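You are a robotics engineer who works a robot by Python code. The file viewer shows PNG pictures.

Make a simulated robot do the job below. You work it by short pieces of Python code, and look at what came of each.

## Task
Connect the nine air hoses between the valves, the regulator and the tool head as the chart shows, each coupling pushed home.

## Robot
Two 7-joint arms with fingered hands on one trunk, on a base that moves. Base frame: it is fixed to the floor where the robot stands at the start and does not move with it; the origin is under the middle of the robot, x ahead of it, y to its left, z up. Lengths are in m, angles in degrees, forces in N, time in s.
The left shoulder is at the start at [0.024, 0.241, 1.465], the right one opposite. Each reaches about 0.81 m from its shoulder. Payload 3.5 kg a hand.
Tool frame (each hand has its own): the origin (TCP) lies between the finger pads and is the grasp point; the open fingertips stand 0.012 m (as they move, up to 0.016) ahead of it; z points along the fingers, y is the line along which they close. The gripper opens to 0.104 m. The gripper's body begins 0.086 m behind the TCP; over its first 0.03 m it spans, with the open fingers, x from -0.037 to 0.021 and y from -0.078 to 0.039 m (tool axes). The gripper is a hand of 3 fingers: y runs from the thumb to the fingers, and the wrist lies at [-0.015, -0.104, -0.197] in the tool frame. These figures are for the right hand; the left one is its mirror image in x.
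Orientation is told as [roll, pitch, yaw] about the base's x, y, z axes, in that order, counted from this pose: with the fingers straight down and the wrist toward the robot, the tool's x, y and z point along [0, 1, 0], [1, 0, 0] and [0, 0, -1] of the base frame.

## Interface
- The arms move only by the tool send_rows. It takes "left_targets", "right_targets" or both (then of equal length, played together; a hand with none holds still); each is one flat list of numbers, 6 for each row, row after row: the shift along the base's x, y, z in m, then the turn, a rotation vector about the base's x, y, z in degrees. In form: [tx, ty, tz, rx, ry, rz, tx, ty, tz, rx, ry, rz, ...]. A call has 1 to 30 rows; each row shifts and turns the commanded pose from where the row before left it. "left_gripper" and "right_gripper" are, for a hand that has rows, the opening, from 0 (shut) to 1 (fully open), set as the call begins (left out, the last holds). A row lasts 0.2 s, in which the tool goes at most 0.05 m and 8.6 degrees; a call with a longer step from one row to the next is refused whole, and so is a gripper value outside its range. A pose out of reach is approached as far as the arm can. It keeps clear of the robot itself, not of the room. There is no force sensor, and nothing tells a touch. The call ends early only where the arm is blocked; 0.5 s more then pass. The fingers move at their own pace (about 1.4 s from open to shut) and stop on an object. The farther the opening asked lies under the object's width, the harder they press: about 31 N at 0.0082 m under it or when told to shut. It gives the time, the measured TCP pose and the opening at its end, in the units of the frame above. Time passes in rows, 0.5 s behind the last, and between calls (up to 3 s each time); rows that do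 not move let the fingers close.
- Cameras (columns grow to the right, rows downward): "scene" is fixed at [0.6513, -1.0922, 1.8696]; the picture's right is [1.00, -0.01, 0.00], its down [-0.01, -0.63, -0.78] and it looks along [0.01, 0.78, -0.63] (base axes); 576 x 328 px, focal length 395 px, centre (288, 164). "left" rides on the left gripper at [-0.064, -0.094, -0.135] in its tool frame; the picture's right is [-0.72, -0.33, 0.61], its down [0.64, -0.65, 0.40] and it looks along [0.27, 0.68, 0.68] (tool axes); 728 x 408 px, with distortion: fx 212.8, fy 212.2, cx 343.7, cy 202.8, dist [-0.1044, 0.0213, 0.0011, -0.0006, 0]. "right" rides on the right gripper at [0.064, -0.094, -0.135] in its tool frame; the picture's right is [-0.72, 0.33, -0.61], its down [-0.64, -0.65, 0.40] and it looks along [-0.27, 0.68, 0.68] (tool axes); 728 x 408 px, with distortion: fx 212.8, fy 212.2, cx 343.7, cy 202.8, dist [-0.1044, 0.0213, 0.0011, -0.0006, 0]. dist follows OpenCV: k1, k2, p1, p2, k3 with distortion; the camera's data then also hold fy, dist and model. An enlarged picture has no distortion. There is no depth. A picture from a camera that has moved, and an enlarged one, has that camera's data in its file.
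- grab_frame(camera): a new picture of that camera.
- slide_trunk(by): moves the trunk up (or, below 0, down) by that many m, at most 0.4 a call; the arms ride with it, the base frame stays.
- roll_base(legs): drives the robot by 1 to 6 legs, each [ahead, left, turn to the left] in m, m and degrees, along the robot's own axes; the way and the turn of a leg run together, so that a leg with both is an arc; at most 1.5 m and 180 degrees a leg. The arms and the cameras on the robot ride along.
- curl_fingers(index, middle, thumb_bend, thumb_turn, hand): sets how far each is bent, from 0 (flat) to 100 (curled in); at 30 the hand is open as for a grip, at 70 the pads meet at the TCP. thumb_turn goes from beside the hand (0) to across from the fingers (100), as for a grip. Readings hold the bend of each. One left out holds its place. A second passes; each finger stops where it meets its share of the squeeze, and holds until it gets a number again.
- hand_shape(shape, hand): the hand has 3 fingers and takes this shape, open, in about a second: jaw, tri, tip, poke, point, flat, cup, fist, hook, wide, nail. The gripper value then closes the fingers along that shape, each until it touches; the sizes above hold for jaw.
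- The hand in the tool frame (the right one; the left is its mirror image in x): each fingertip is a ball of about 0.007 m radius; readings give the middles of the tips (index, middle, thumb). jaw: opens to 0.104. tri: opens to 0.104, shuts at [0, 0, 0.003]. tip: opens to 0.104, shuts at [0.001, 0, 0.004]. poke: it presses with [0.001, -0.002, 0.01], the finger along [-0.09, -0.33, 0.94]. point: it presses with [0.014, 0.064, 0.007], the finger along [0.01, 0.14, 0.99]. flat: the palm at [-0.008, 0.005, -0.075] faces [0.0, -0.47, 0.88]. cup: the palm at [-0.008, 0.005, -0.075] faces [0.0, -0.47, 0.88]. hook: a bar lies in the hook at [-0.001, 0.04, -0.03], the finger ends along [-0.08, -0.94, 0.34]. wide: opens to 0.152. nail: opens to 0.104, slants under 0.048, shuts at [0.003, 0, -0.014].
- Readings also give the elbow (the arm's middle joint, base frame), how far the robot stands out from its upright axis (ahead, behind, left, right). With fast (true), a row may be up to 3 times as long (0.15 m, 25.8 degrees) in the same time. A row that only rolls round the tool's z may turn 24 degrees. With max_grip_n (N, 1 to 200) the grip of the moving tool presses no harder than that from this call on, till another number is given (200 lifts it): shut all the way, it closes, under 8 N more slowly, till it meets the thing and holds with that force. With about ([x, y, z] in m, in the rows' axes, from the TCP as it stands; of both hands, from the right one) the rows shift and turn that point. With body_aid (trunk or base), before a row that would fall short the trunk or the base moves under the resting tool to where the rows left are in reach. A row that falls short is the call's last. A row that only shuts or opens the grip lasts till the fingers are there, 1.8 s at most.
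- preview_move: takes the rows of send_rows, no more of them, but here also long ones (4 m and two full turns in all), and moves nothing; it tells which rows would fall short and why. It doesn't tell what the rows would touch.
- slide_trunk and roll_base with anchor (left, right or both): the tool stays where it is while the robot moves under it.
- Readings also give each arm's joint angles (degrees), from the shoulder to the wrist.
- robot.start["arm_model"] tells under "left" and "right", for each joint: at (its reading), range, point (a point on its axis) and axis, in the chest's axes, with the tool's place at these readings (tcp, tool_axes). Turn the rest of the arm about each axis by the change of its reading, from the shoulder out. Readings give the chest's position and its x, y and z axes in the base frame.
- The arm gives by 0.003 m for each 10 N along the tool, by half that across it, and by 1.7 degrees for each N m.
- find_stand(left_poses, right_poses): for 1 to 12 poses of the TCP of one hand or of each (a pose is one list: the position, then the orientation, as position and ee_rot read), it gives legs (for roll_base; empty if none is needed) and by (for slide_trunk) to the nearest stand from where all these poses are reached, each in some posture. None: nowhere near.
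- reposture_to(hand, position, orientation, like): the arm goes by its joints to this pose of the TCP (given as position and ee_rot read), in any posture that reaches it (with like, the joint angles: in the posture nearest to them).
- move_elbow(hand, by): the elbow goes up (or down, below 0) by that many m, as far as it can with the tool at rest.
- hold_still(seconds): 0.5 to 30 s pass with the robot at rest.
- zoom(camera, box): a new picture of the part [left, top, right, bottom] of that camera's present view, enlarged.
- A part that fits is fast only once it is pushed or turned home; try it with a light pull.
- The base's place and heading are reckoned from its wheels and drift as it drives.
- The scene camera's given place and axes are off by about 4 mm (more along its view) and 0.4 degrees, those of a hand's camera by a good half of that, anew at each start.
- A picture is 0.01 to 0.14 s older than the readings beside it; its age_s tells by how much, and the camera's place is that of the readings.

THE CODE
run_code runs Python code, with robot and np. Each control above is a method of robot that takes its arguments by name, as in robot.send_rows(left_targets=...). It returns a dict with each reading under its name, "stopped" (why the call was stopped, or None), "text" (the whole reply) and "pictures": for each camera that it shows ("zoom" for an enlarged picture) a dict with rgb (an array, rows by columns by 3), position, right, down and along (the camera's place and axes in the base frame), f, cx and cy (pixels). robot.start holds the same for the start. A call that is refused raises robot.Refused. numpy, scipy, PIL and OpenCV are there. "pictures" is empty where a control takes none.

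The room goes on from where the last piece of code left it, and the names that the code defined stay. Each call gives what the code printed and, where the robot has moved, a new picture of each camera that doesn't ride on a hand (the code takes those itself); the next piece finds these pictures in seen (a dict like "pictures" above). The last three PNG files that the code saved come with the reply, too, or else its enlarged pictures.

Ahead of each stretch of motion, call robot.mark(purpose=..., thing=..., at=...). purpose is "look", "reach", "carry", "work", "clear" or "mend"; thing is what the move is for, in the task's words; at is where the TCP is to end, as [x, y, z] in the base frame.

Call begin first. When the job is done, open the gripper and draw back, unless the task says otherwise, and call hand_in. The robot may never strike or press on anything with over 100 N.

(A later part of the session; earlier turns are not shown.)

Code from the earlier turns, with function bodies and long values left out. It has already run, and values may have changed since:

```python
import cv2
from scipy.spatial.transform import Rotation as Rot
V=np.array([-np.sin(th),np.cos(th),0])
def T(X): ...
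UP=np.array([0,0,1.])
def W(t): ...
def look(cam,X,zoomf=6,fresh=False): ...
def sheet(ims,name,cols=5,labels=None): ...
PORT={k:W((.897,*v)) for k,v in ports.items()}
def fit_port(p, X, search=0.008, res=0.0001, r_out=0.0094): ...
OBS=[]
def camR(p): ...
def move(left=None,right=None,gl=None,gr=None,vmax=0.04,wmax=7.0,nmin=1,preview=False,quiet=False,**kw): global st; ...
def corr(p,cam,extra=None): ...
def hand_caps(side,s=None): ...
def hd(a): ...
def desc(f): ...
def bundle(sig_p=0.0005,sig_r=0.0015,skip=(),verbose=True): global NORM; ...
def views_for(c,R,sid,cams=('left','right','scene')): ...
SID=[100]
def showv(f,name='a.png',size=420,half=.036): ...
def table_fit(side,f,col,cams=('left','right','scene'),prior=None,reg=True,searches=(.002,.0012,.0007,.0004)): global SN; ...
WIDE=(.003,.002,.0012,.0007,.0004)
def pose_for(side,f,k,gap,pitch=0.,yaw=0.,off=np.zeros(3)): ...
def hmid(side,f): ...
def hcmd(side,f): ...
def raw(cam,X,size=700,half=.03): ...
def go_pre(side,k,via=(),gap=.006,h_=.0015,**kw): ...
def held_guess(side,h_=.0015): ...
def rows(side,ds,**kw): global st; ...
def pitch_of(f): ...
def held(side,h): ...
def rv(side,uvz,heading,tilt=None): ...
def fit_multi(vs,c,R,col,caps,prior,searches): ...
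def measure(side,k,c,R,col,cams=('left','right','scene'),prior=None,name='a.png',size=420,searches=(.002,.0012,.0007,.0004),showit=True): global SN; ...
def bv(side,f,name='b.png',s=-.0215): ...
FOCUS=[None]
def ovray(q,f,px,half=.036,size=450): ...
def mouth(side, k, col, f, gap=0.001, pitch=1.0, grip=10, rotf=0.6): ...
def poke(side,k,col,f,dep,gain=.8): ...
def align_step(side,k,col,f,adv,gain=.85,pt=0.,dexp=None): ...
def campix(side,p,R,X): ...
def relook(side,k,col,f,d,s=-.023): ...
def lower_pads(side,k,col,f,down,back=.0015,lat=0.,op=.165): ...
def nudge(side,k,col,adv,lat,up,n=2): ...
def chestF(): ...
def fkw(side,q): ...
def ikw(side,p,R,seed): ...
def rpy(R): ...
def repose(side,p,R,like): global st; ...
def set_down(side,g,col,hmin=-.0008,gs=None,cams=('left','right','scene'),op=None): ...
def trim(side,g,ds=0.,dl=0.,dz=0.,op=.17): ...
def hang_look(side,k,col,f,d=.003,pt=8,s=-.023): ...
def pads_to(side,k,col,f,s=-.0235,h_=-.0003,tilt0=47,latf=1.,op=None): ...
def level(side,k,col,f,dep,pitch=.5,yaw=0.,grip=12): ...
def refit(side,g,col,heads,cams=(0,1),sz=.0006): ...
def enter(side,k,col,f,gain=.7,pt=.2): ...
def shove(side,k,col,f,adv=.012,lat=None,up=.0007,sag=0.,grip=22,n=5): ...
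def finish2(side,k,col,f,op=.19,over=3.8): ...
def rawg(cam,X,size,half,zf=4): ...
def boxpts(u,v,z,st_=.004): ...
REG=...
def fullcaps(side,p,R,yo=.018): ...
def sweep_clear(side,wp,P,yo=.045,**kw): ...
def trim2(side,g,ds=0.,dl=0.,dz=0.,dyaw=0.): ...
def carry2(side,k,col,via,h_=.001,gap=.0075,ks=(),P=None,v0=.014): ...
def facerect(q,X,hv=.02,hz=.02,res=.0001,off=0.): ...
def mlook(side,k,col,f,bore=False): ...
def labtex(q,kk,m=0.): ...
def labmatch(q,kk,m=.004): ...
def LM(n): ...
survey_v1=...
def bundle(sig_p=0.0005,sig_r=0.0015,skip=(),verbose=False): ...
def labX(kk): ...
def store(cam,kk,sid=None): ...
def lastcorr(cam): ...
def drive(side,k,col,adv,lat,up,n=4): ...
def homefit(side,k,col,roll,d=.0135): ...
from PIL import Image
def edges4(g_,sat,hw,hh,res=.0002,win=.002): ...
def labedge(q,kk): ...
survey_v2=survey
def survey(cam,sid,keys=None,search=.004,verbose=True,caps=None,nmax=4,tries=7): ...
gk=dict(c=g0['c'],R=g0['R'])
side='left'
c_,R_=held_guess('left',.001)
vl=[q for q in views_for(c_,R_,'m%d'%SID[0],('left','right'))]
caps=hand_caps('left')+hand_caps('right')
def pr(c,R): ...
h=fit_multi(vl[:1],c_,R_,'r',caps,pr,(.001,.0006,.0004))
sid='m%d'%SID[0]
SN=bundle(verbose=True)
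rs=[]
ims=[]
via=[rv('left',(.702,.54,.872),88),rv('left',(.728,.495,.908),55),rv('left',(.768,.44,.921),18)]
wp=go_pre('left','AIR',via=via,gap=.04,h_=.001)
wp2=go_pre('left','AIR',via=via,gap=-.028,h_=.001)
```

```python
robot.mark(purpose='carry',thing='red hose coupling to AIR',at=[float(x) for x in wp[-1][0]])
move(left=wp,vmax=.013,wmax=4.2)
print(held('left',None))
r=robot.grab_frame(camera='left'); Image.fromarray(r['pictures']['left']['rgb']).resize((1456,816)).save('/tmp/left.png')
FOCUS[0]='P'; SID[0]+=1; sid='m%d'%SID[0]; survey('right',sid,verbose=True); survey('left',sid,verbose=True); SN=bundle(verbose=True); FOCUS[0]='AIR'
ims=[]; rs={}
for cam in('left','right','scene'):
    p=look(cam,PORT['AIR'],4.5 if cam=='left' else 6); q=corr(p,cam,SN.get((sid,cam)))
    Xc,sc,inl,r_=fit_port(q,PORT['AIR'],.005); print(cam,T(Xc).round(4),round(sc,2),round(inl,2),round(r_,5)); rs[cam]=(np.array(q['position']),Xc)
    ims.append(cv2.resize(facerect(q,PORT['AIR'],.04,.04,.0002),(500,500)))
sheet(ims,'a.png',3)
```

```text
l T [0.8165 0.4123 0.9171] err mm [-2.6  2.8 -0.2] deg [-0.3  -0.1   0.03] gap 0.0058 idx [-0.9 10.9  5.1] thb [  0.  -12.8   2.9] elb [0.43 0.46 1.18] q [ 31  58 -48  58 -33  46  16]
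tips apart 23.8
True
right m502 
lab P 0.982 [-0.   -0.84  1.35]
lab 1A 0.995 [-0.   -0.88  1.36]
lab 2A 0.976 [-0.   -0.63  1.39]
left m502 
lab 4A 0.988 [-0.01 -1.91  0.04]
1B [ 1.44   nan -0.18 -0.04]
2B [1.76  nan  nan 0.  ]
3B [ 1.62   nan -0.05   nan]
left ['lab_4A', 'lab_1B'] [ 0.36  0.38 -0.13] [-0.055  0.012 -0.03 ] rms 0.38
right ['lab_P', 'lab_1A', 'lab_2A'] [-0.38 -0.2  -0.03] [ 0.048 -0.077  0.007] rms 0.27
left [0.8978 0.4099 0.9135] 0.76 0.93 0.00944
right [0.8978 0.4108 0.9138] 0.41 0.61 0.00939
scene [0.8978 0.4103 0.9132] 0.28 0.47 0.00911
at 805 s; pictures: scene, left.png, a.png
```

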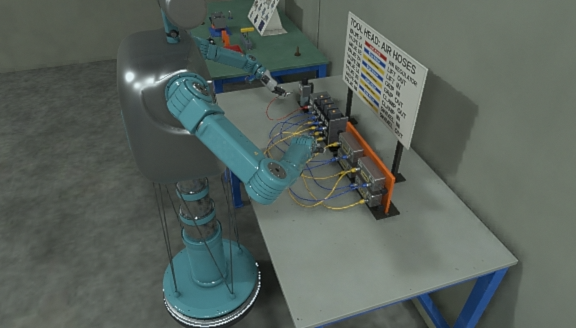

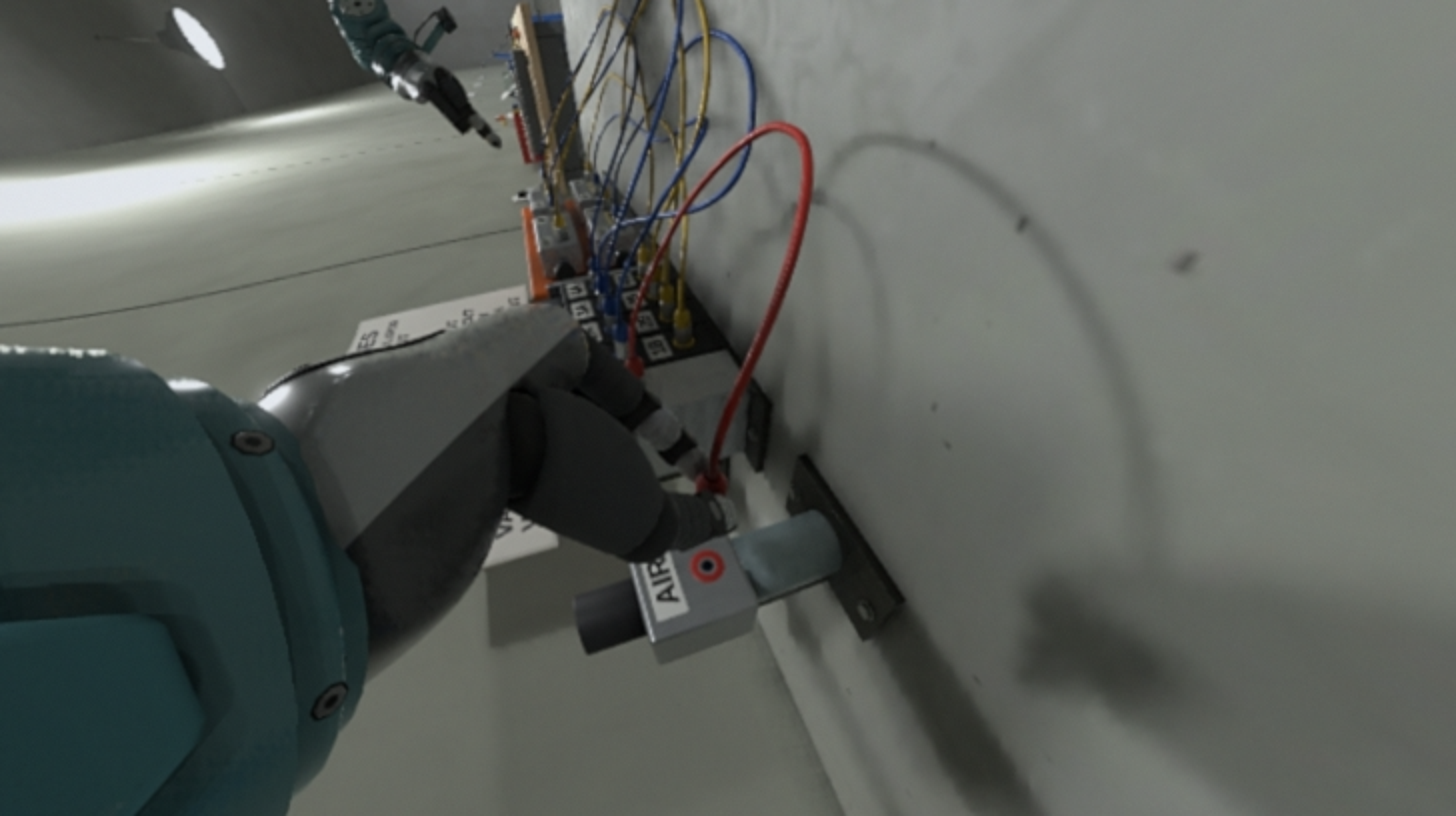

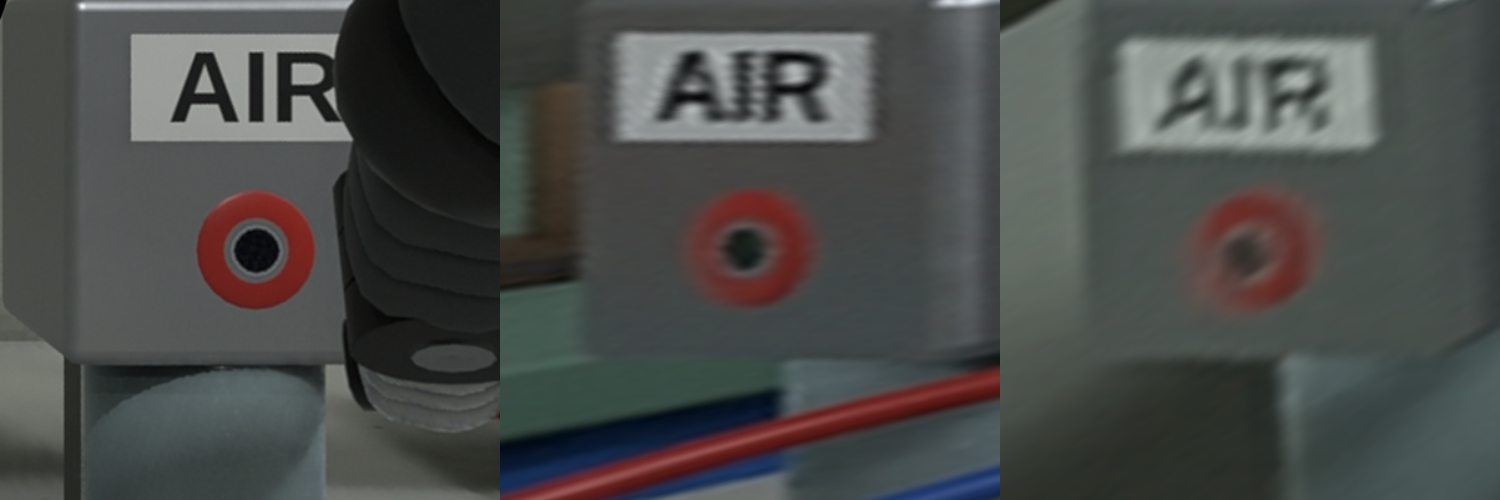

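```python
A_=np.zeros((3,3));b_=np.zeros(3)
for cam in('left','right'):
    o,x=rs[cam]; d_=(x-o)/np.linalg.norm(x-o); M=np.eye(3)-np.outer(d_,d_); A_+=M; b_+=M@o
PORT['AIR']=np.linalg.solve(A_,b_); print(T(PORT['AIR']).round(5),T(PORT['P']).round(5))
store('right','AIR',sid)
def airedge(q):
    X=labX('AIR')+V*.016
    im=cv2.GaussianBlur(facerect(q,X,.009,.014,.0002).astype(np.float32),(0,0),1.5).mean(2); H,Wd=im.shape; cx,cy=(Wd-1)/2,(H-1)/2
    def pk(r_,a):
        i=r_.argmax()
        if not(0<i<len(r_)-1) or r_[i]<2: return np.nan
        return a+i+(r_[i-1]-r_[i+1])/(2*(r_[i-1]-2*r_[i]+r_[i+1]))
    gx=np.gradient(np.median(im[int(cy)-35:int(cy)+20],axis=0)); x=pk(gx[8:42],8)
    if np.isnan(x): return np.array([np.nan]*3),im
    gy=np.gradient(np.median(im[:,int(x)+5:int(x)+22],axis=1)); t=pk(gy[4:38],4); bo=pk(-gy[88:124],88)
    return np.array([x-cx,t-cy,bo-cy])*.0002,im
q=corr(look('left',labX('AIR'),4.5),'left',SN[(sid,'left')]); EA,im=airedge(q); print(EA*1000)
survey_v3=survey_v2
def survey(cam,sid,keys=None,search=.004,verbose=True,caps=None,nmax=4,tries=7):
    if cam=='left' and FOCUS[0]=='AIR':
        n=survey_v1(cam,sid,keys,search,verbose,caps,nmax,tries)
        p=look(cam,labX('AIR'),4.5)
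        if p is not None:
            q=corr(p,cam); e=airedge(q)[0]-EA
            if verbose: print('AIR edge',(e*1000).round(2))
            if not np.isnan(e).any() and abs(e[1]-e[2])<.0005:
                Xc=labX('AIR')-np.cross(UP,NORM)*e[0]-UP*e[1:].mean()
                d=camR(q).T@(Xc-q['position']); OBS.append((sid,cam,np.array(p['position']),camR(p),'lab_AIR',d/np.linalg.norm(d))); n+=1
        return n
    return survey_v2(cam,sid,keys,search,verbose,caps,nmax,tries)
c_,R_=held_guess('left',.001)
f=measure('left','AIR',c_,R_,'r',searches=WIDE,size=450); print(hmid('left',f),hcmd('left',f)); bv('left',f,s=-.024)
print([(o[1],o[4]) for o in OBS if o[0]=='m%d'%SID[0]])
```

```text
[0.8975 0.41   0.9137] [0.897  0.256  0.9136]
[-4.0837 -9.6983  7.4268]
AIR: tip gap 39.5 lateral 0.68 up 0.93 (sd 0.34 0.14) yaw -1.5 pitch 3.2 n [(45, 20), (68, 53), (76, 58)]
[-24.5   1.6   1.7] [-24.1  -0.9   2.1]
dy 11.8
[('left', 'lab_AIR'), ('right', 'lab_AIR'), ('right', 'lab_P'), ('right', 'lab_1A')]
at 805 s; pictures: a.png, b.png
```

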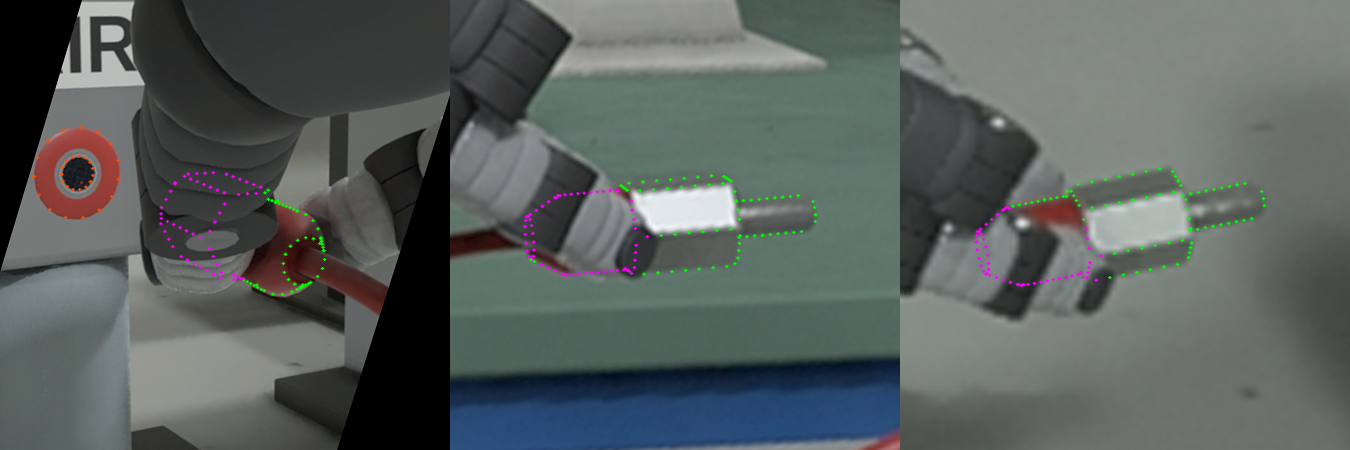

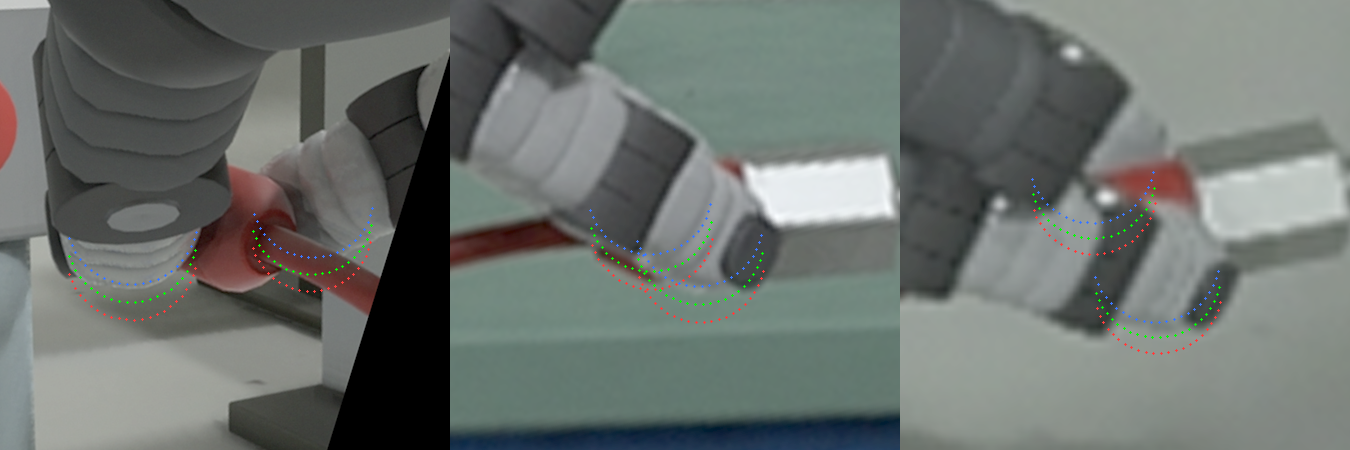

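```python
a=f['R'][:,0]; p_=pitch_of(f); y_=((hd(a)-hd(NORM)+180)%360-180)
t1,pred=pose_for('left',f,'AIR',.0025,pitch=p_+(.2-p_)*.9,yaw=y_*.3,off=UP*.0001)
robot.mark(purpose='work',thing='red hose coupling into AIR',at=[float(x) for x in t1[0]+NORM*.016])
move(left=[t1],gl=0,vmax=.0055,wmax=2.5,max_grip_n=8)
f=mlook('left','AIR','r',dict(c=pred[0],R=pred[1])); print(held('left',None),[(o[1],o[4]) for o in OBS if o[0]=='m%d'%SID[0]])
```

```text
l T [0.8541 0.4095 0.9181] err mm [-2.3  1.5 -0.3] deg [-0.13 -0.24  0.29] gap 0.0065 idx [-0.9 10.9  5.1] thb [  0.1 -11.8   2.6] elb [0.48 0.43 1.18] q [ 42  52 -52  46 -39  50  21]
AIR: tip gap 2.9 lateral 0.32 up 0.13 (sd 0.41 0.14) yaw 0.9 pitch 1.5 n [(43, 23), (73, 37), (68, 45)]
[-23.6   0.9   2.8] [-23.7  -0.3   2.6]
nail offset (x,z) 0.8 1.2 score 439 -> pad s -22.4 h 2.2
dy 11.8
tips apart 22.9
True [('left', 'lab_AIR'), ('right', 'AIR'), ('right', 'lab_AIR'), ('right', 'lab_P')]
at 807 s; pictures: scene, a.png, b.png
```

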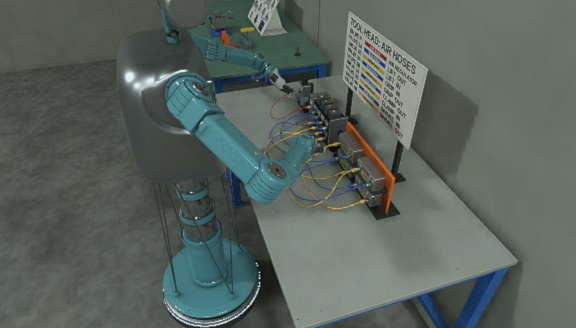

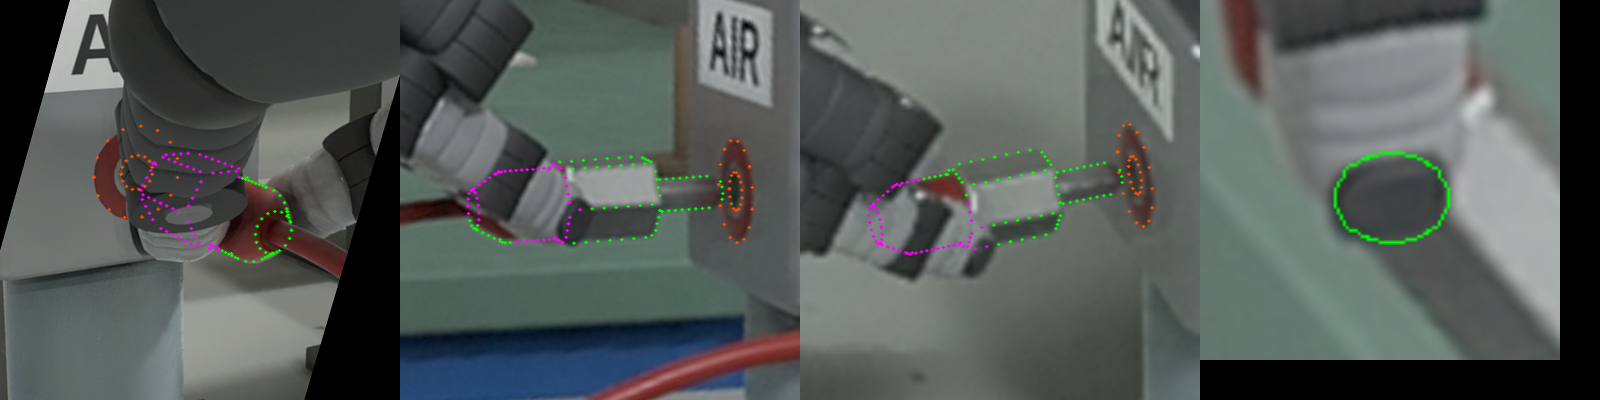

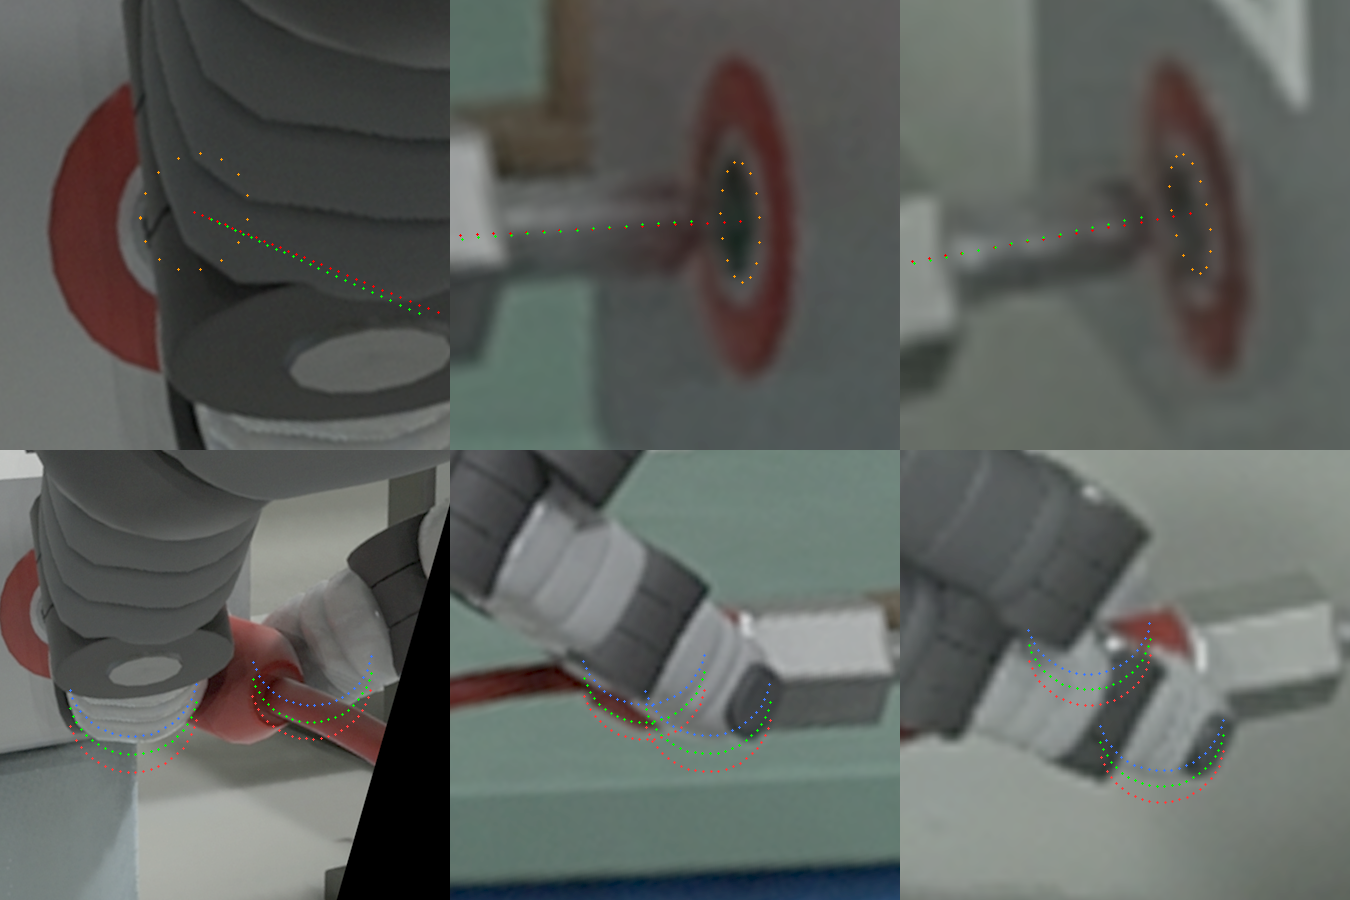

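```python
f=poke('left','AIR','r',f,.002,gain=.7)
```

```text
l T [0.8575 0.409  0.9175] err mm [-3.8  1.3 -0.8] deg [-0.03 -0.14  0.19] gap 0.0065 idx [-0.9 10.9  5.1] thb [  0.1 -11.8   2.6] elb [0.48 0.43 1.18] q [ 42  51 -52  44 -40  50  21]
AIR: tip gap 0.2 lateral 0.90 up 0.01 (sd 0.35 0.14) yaw 1.1 pitch 1.6 n [(42, 18), (66, 34), (66, 55)]
[-22.8  -0.1   3. ] [-21.5  -1.    2.7]
nail offset (x,z) 1.2 0.4 score 436 -> pad s -22.1 h 2.5
dy 11.8
tips apart 22.9
True
at 808 s; pictures: scene, a.png, b.png
```

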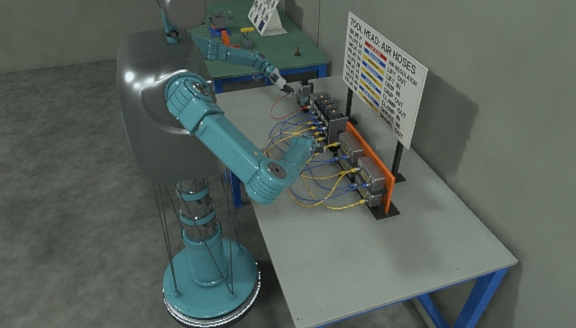

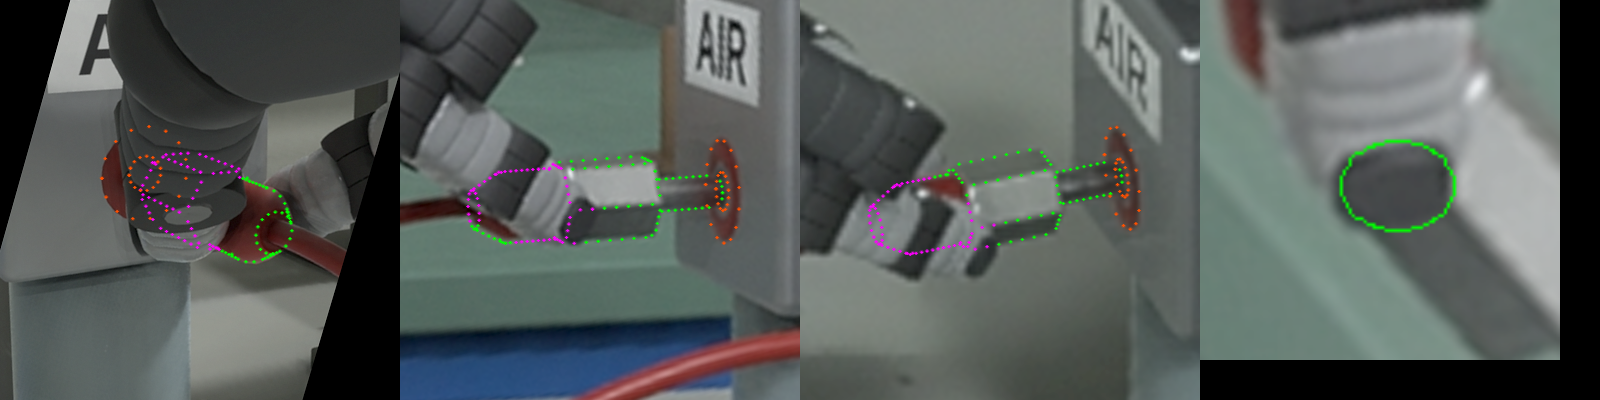

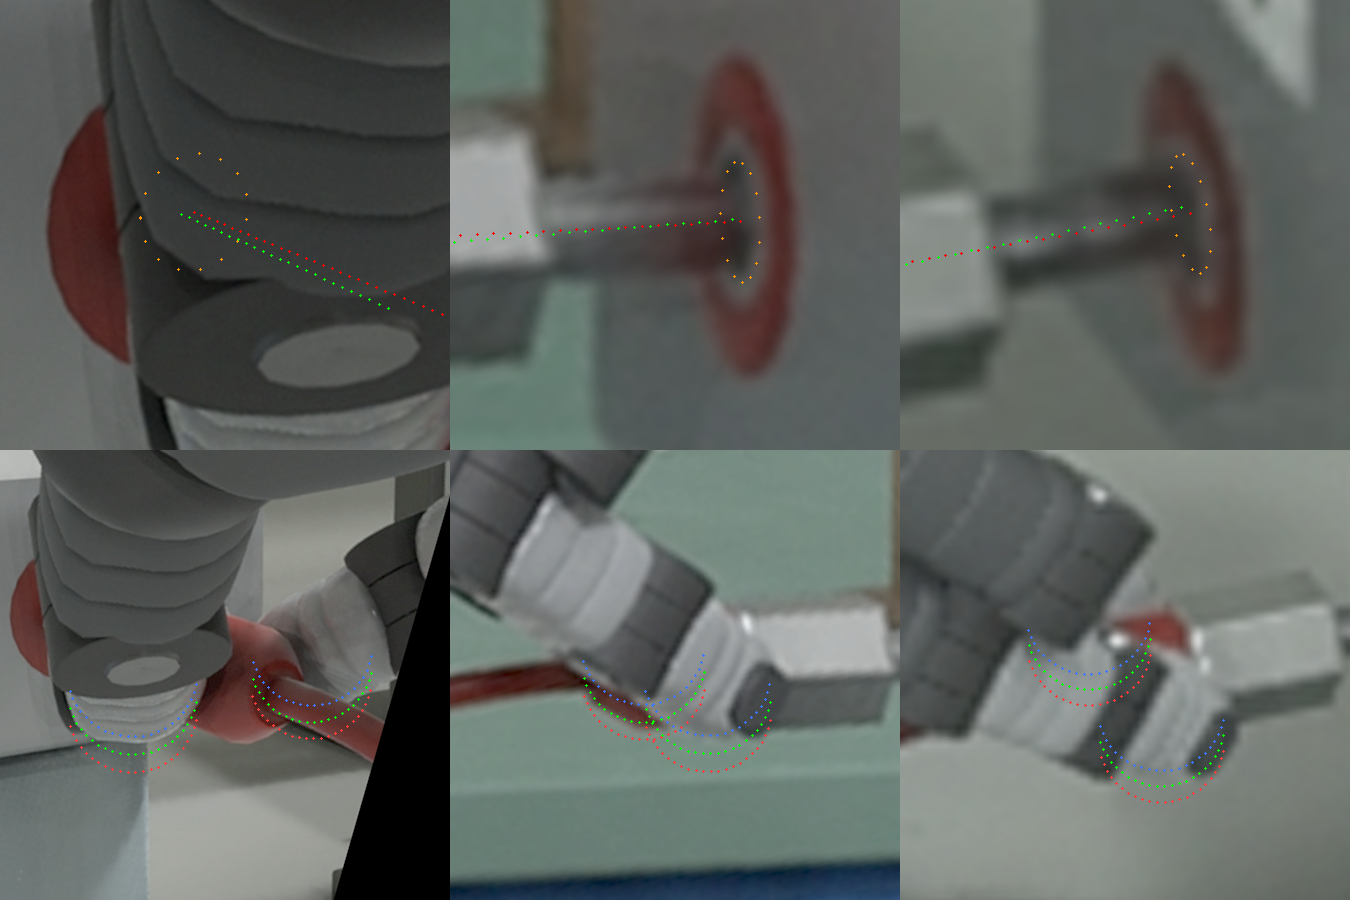

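```python
rows('left',[-V*.0008,NORM*.0012])
f=mlook('left','AIR','r',dict(c=f['c']-V*.0007+NORM*.0018,R=f['R'])); print(held('left',None))
```

```text
l T [0.8584 0.4078 0.9183] err mm [-4.1  0.9 -0. ] deg [-0.03 -0.14  0.19] gap 0.0076 idx [-1.5 11.1  3.3] thb [ -0.4 -11.9   3.2] elb [0.48 0.43 1.18] q [ 43  50 -53  44 -40  50  21]
AIR: tip gap 0.0 lateral 0.88 up -0.14 (sd 0.37 0.14) yaw 1.8 pitch 0.9 n [(41, 20), (73, 38), (65, 50)]
[-22.7  -1.7   3. ] [-20.5  -1.4   2.4]
nail offset (x,z) 1.4 0.0 score 408 -> pad s -21.8 h 3.4
dy 11.8
tips apart 23.0
True
at 809 s; pictures: scene, a.png, b.png
```

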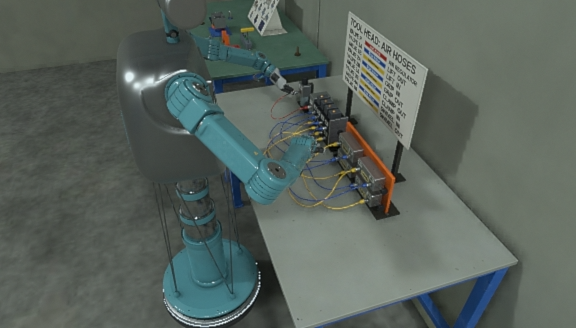

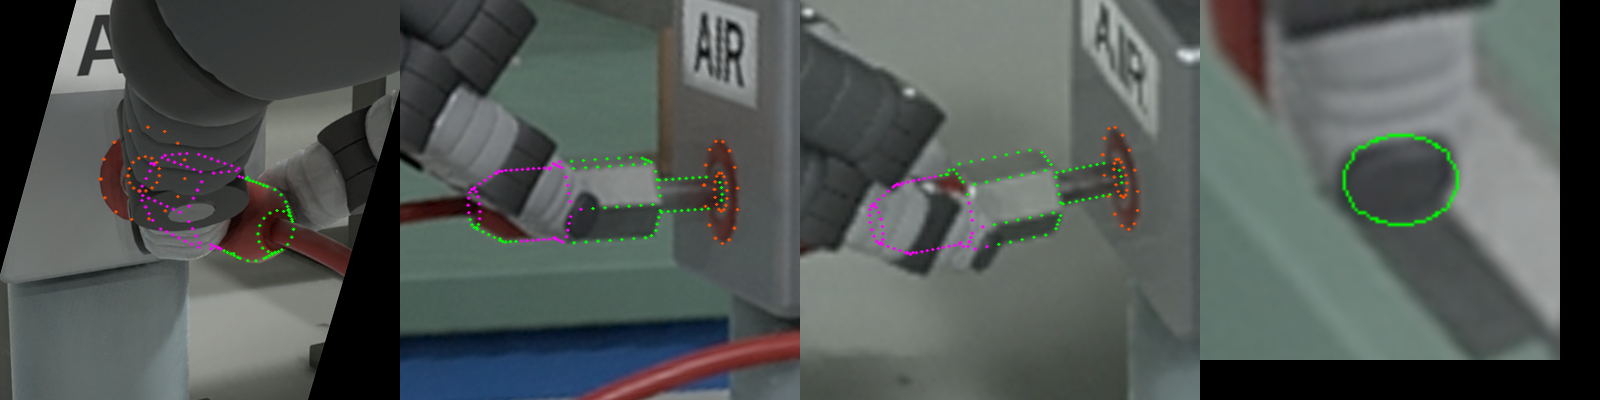

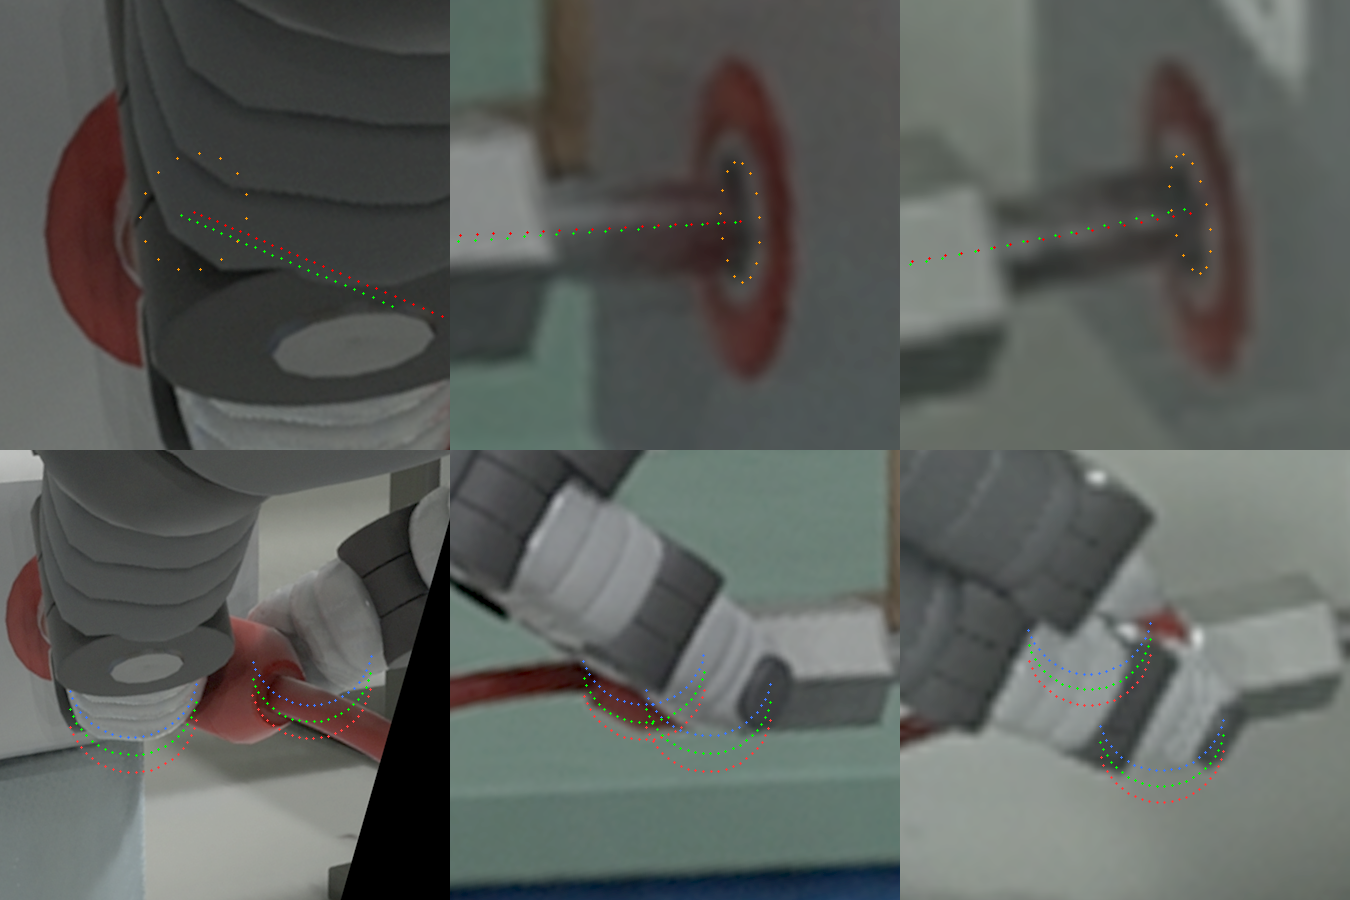

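```python
rows('left',[-NORM*.0022,-NORM*.0008-V*.0004])
f=mlook('left','AIR','r',dict(c=f['c']-V*.0005-NORM*.0008,R=f['R'])); print(held('left',None))
```

```text
l T [0.8569 0.4078 0.9187] err mm [-2.5  1.3  0.4] deg [-0.13 -0.14  0.19] gap 0.0058 idx [-0.7 10.8  6.4] thb [ -1.1 -12.3   2.8] elb [0.48 0.43 1.18] q [ 42  51 -52  46 -40  49  21]
AIR: tip gap 0.9 lateral -3.73 up 0.96 (sd 0.37 0.14) yaw -2.5 pitch 3.4 n [(45, 22), (74, 44), (67, 49)]
[-22.2   1.8   4.1] [-22.5   0.1   2.9]
nail offset (x,z) 0.6 1.4 score 468 -> pad s -20.5 h 2.7
dy 11.8
tips apart 23.4
True
at 810 s; pictures: scene, a.png, b.png
```

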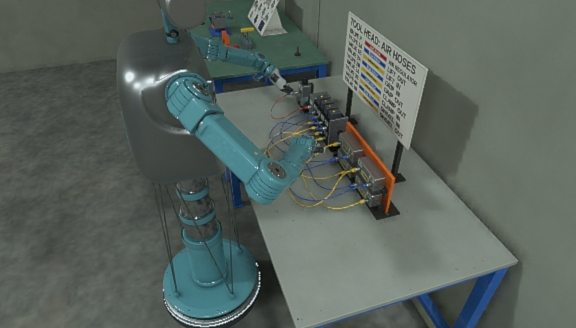

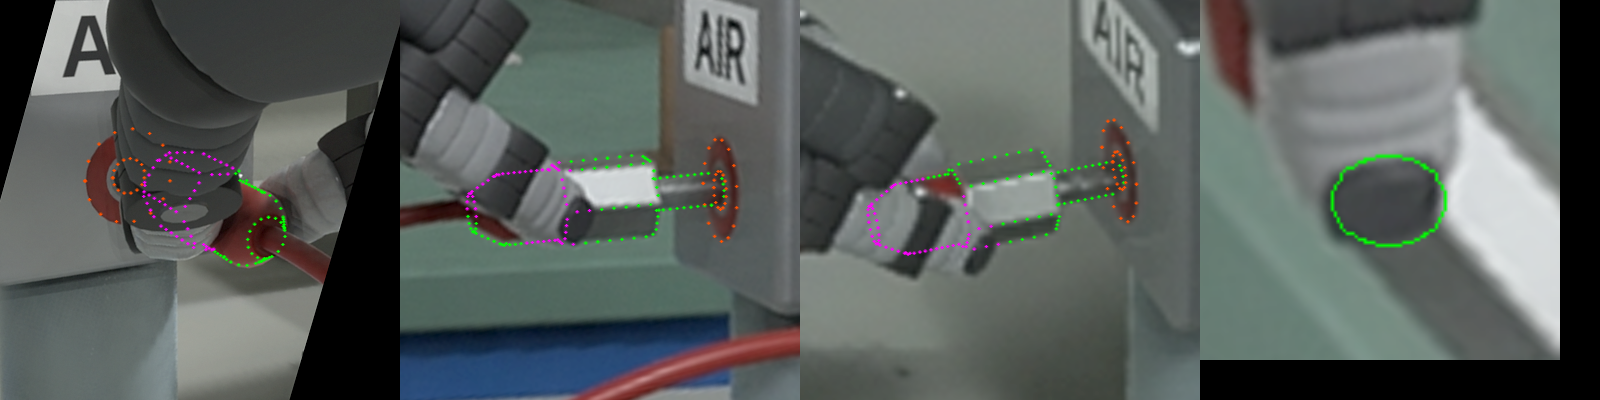

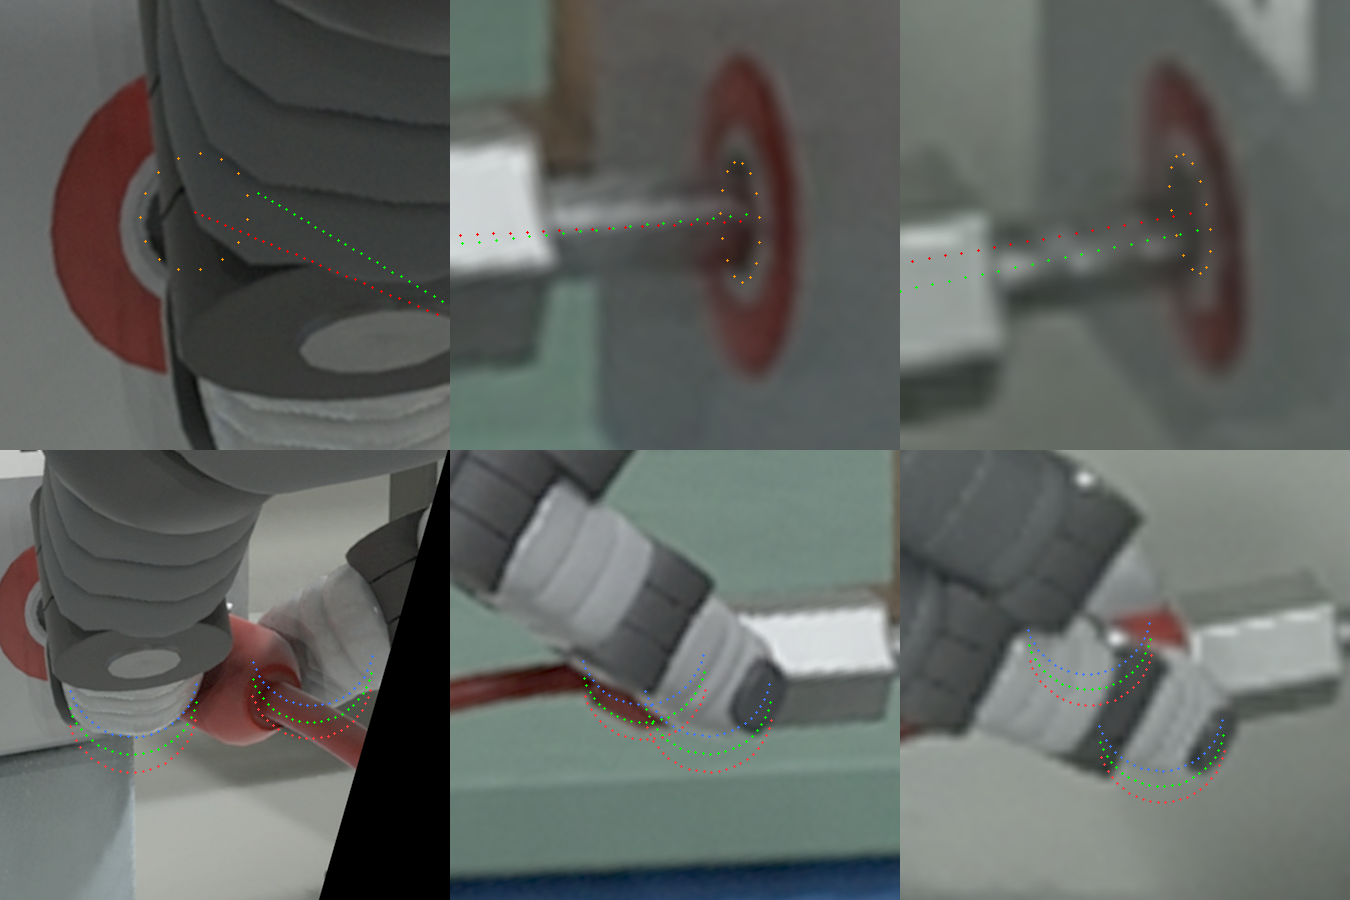

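```python
f=mouth('left','AIR','r',f,gap=.0014,pitch=.8,grip=8,rotf=.6); print(held('left',None))
```

```text
l T [0.8557 0.4128 0.9183] err mm [-3.4  3.5 -0.7] deg [ 0.29 -0.23  0.09] gap 0.0053 idx [-0.7 10.8  6.4] thb [ -1.1 -12.3   2.8] elb [0.48 0.43 1.19] q [ 43  52 -54  47 -41  48  25]
AIR: tip gap 1.5 lateral 2.04 up -0.46 (sd 0.34 0.13) yaw -0.9 pitch 0.3 n [(43, 25), (71, 44), (65, 46)]
[-23.8   1.2   2. ] [-22.4  -1.8   2.9]
nail offset (x,z) 1.4 1.4 score 452 -> pad s -20.8 h 2.2
dy 11.8
tips apart 23.4
True
at 811 s; pictures: scene, a.png, b.png
```

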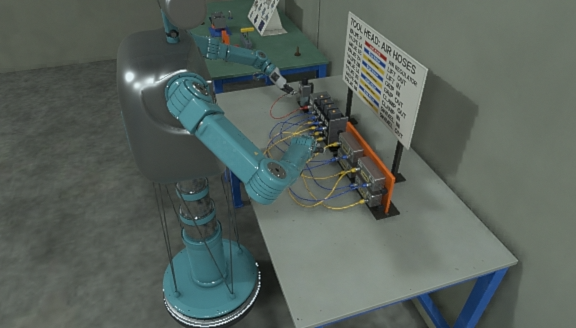

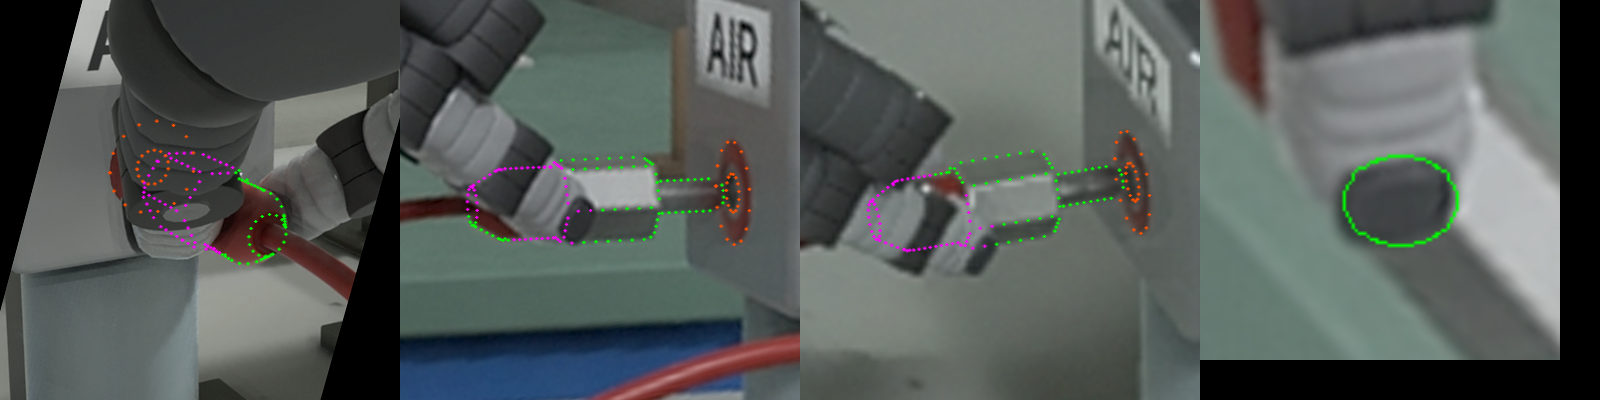

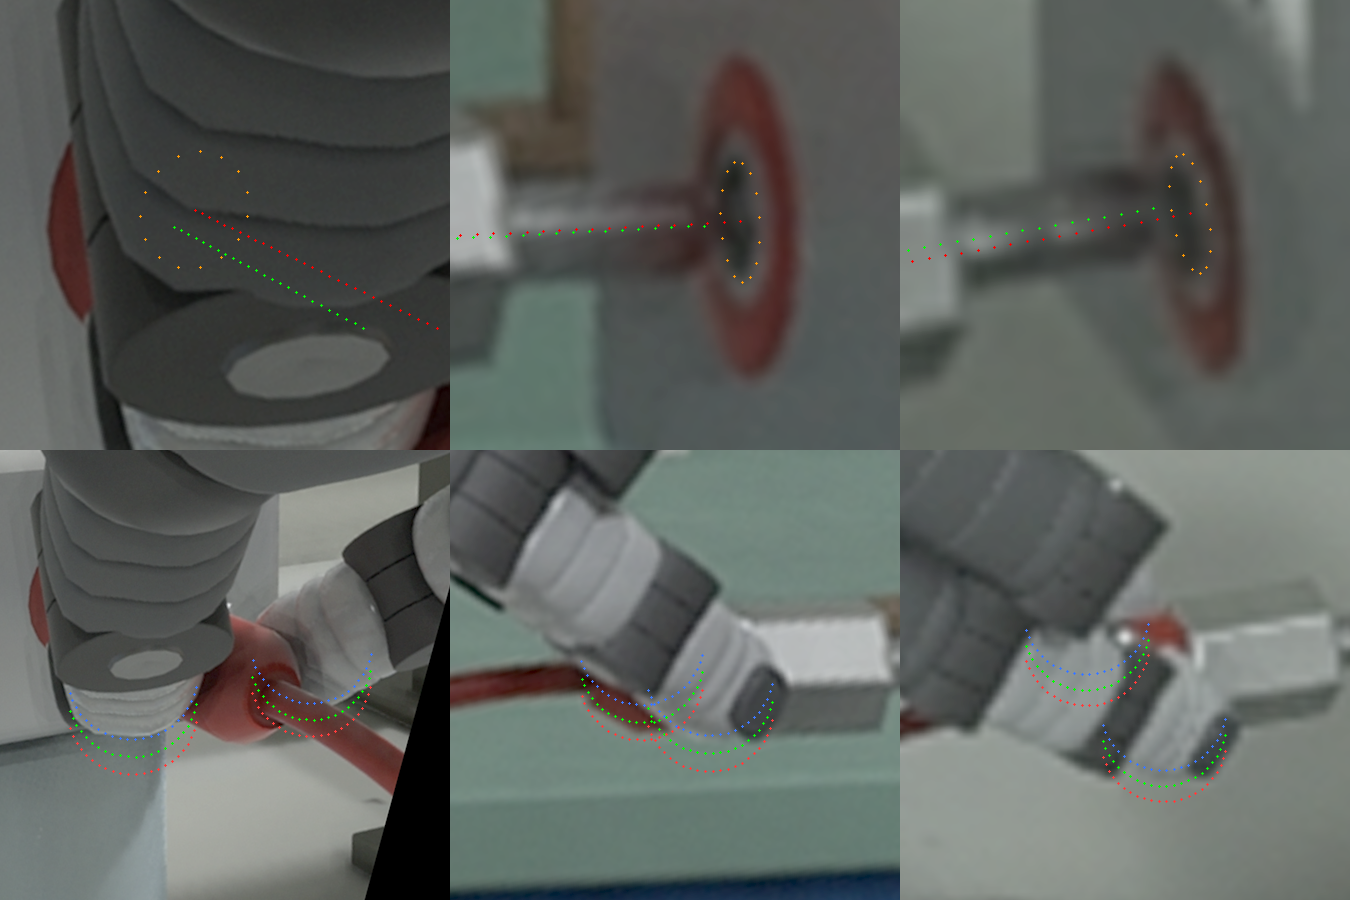

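```python
rows('left',[-V*.0008+UP*.0004])
f=mlook('left','AIR','r',dict(c=f['c']-V*.0015+UP*.0004,R=f['R'])); print(held('left',None))
```

```text
l T [0.8549 0.4099 0.9178] err mm [-4.3  1.4 -1.6] deg [ 0.29 -0.23 -0.01] gap 0.0053 idx [-0.7 10.8  6.4] thb [ -1.1 -12.3   2.8] elb [0.48 0.43 1.19] q [ 43  52 -54  47 -41  48  25]
AIR: tip gap 2.0 lateral 0.45 up -0.30 (sd 0.38 0.14) yaw -2.0 pitch 0.7 n [(33, 18), (69, 44), (64, 43)]
[-24.4  -1.2   1.4] [-21.9  -1.7   3.4]
nail offset (x,z) 2.0 0.8 score 454 -> pad s -20.9 h 2.6
dy 11.8
tips apart 23.4
True
at 811 s; pictures: scene, a.png, b.png
```

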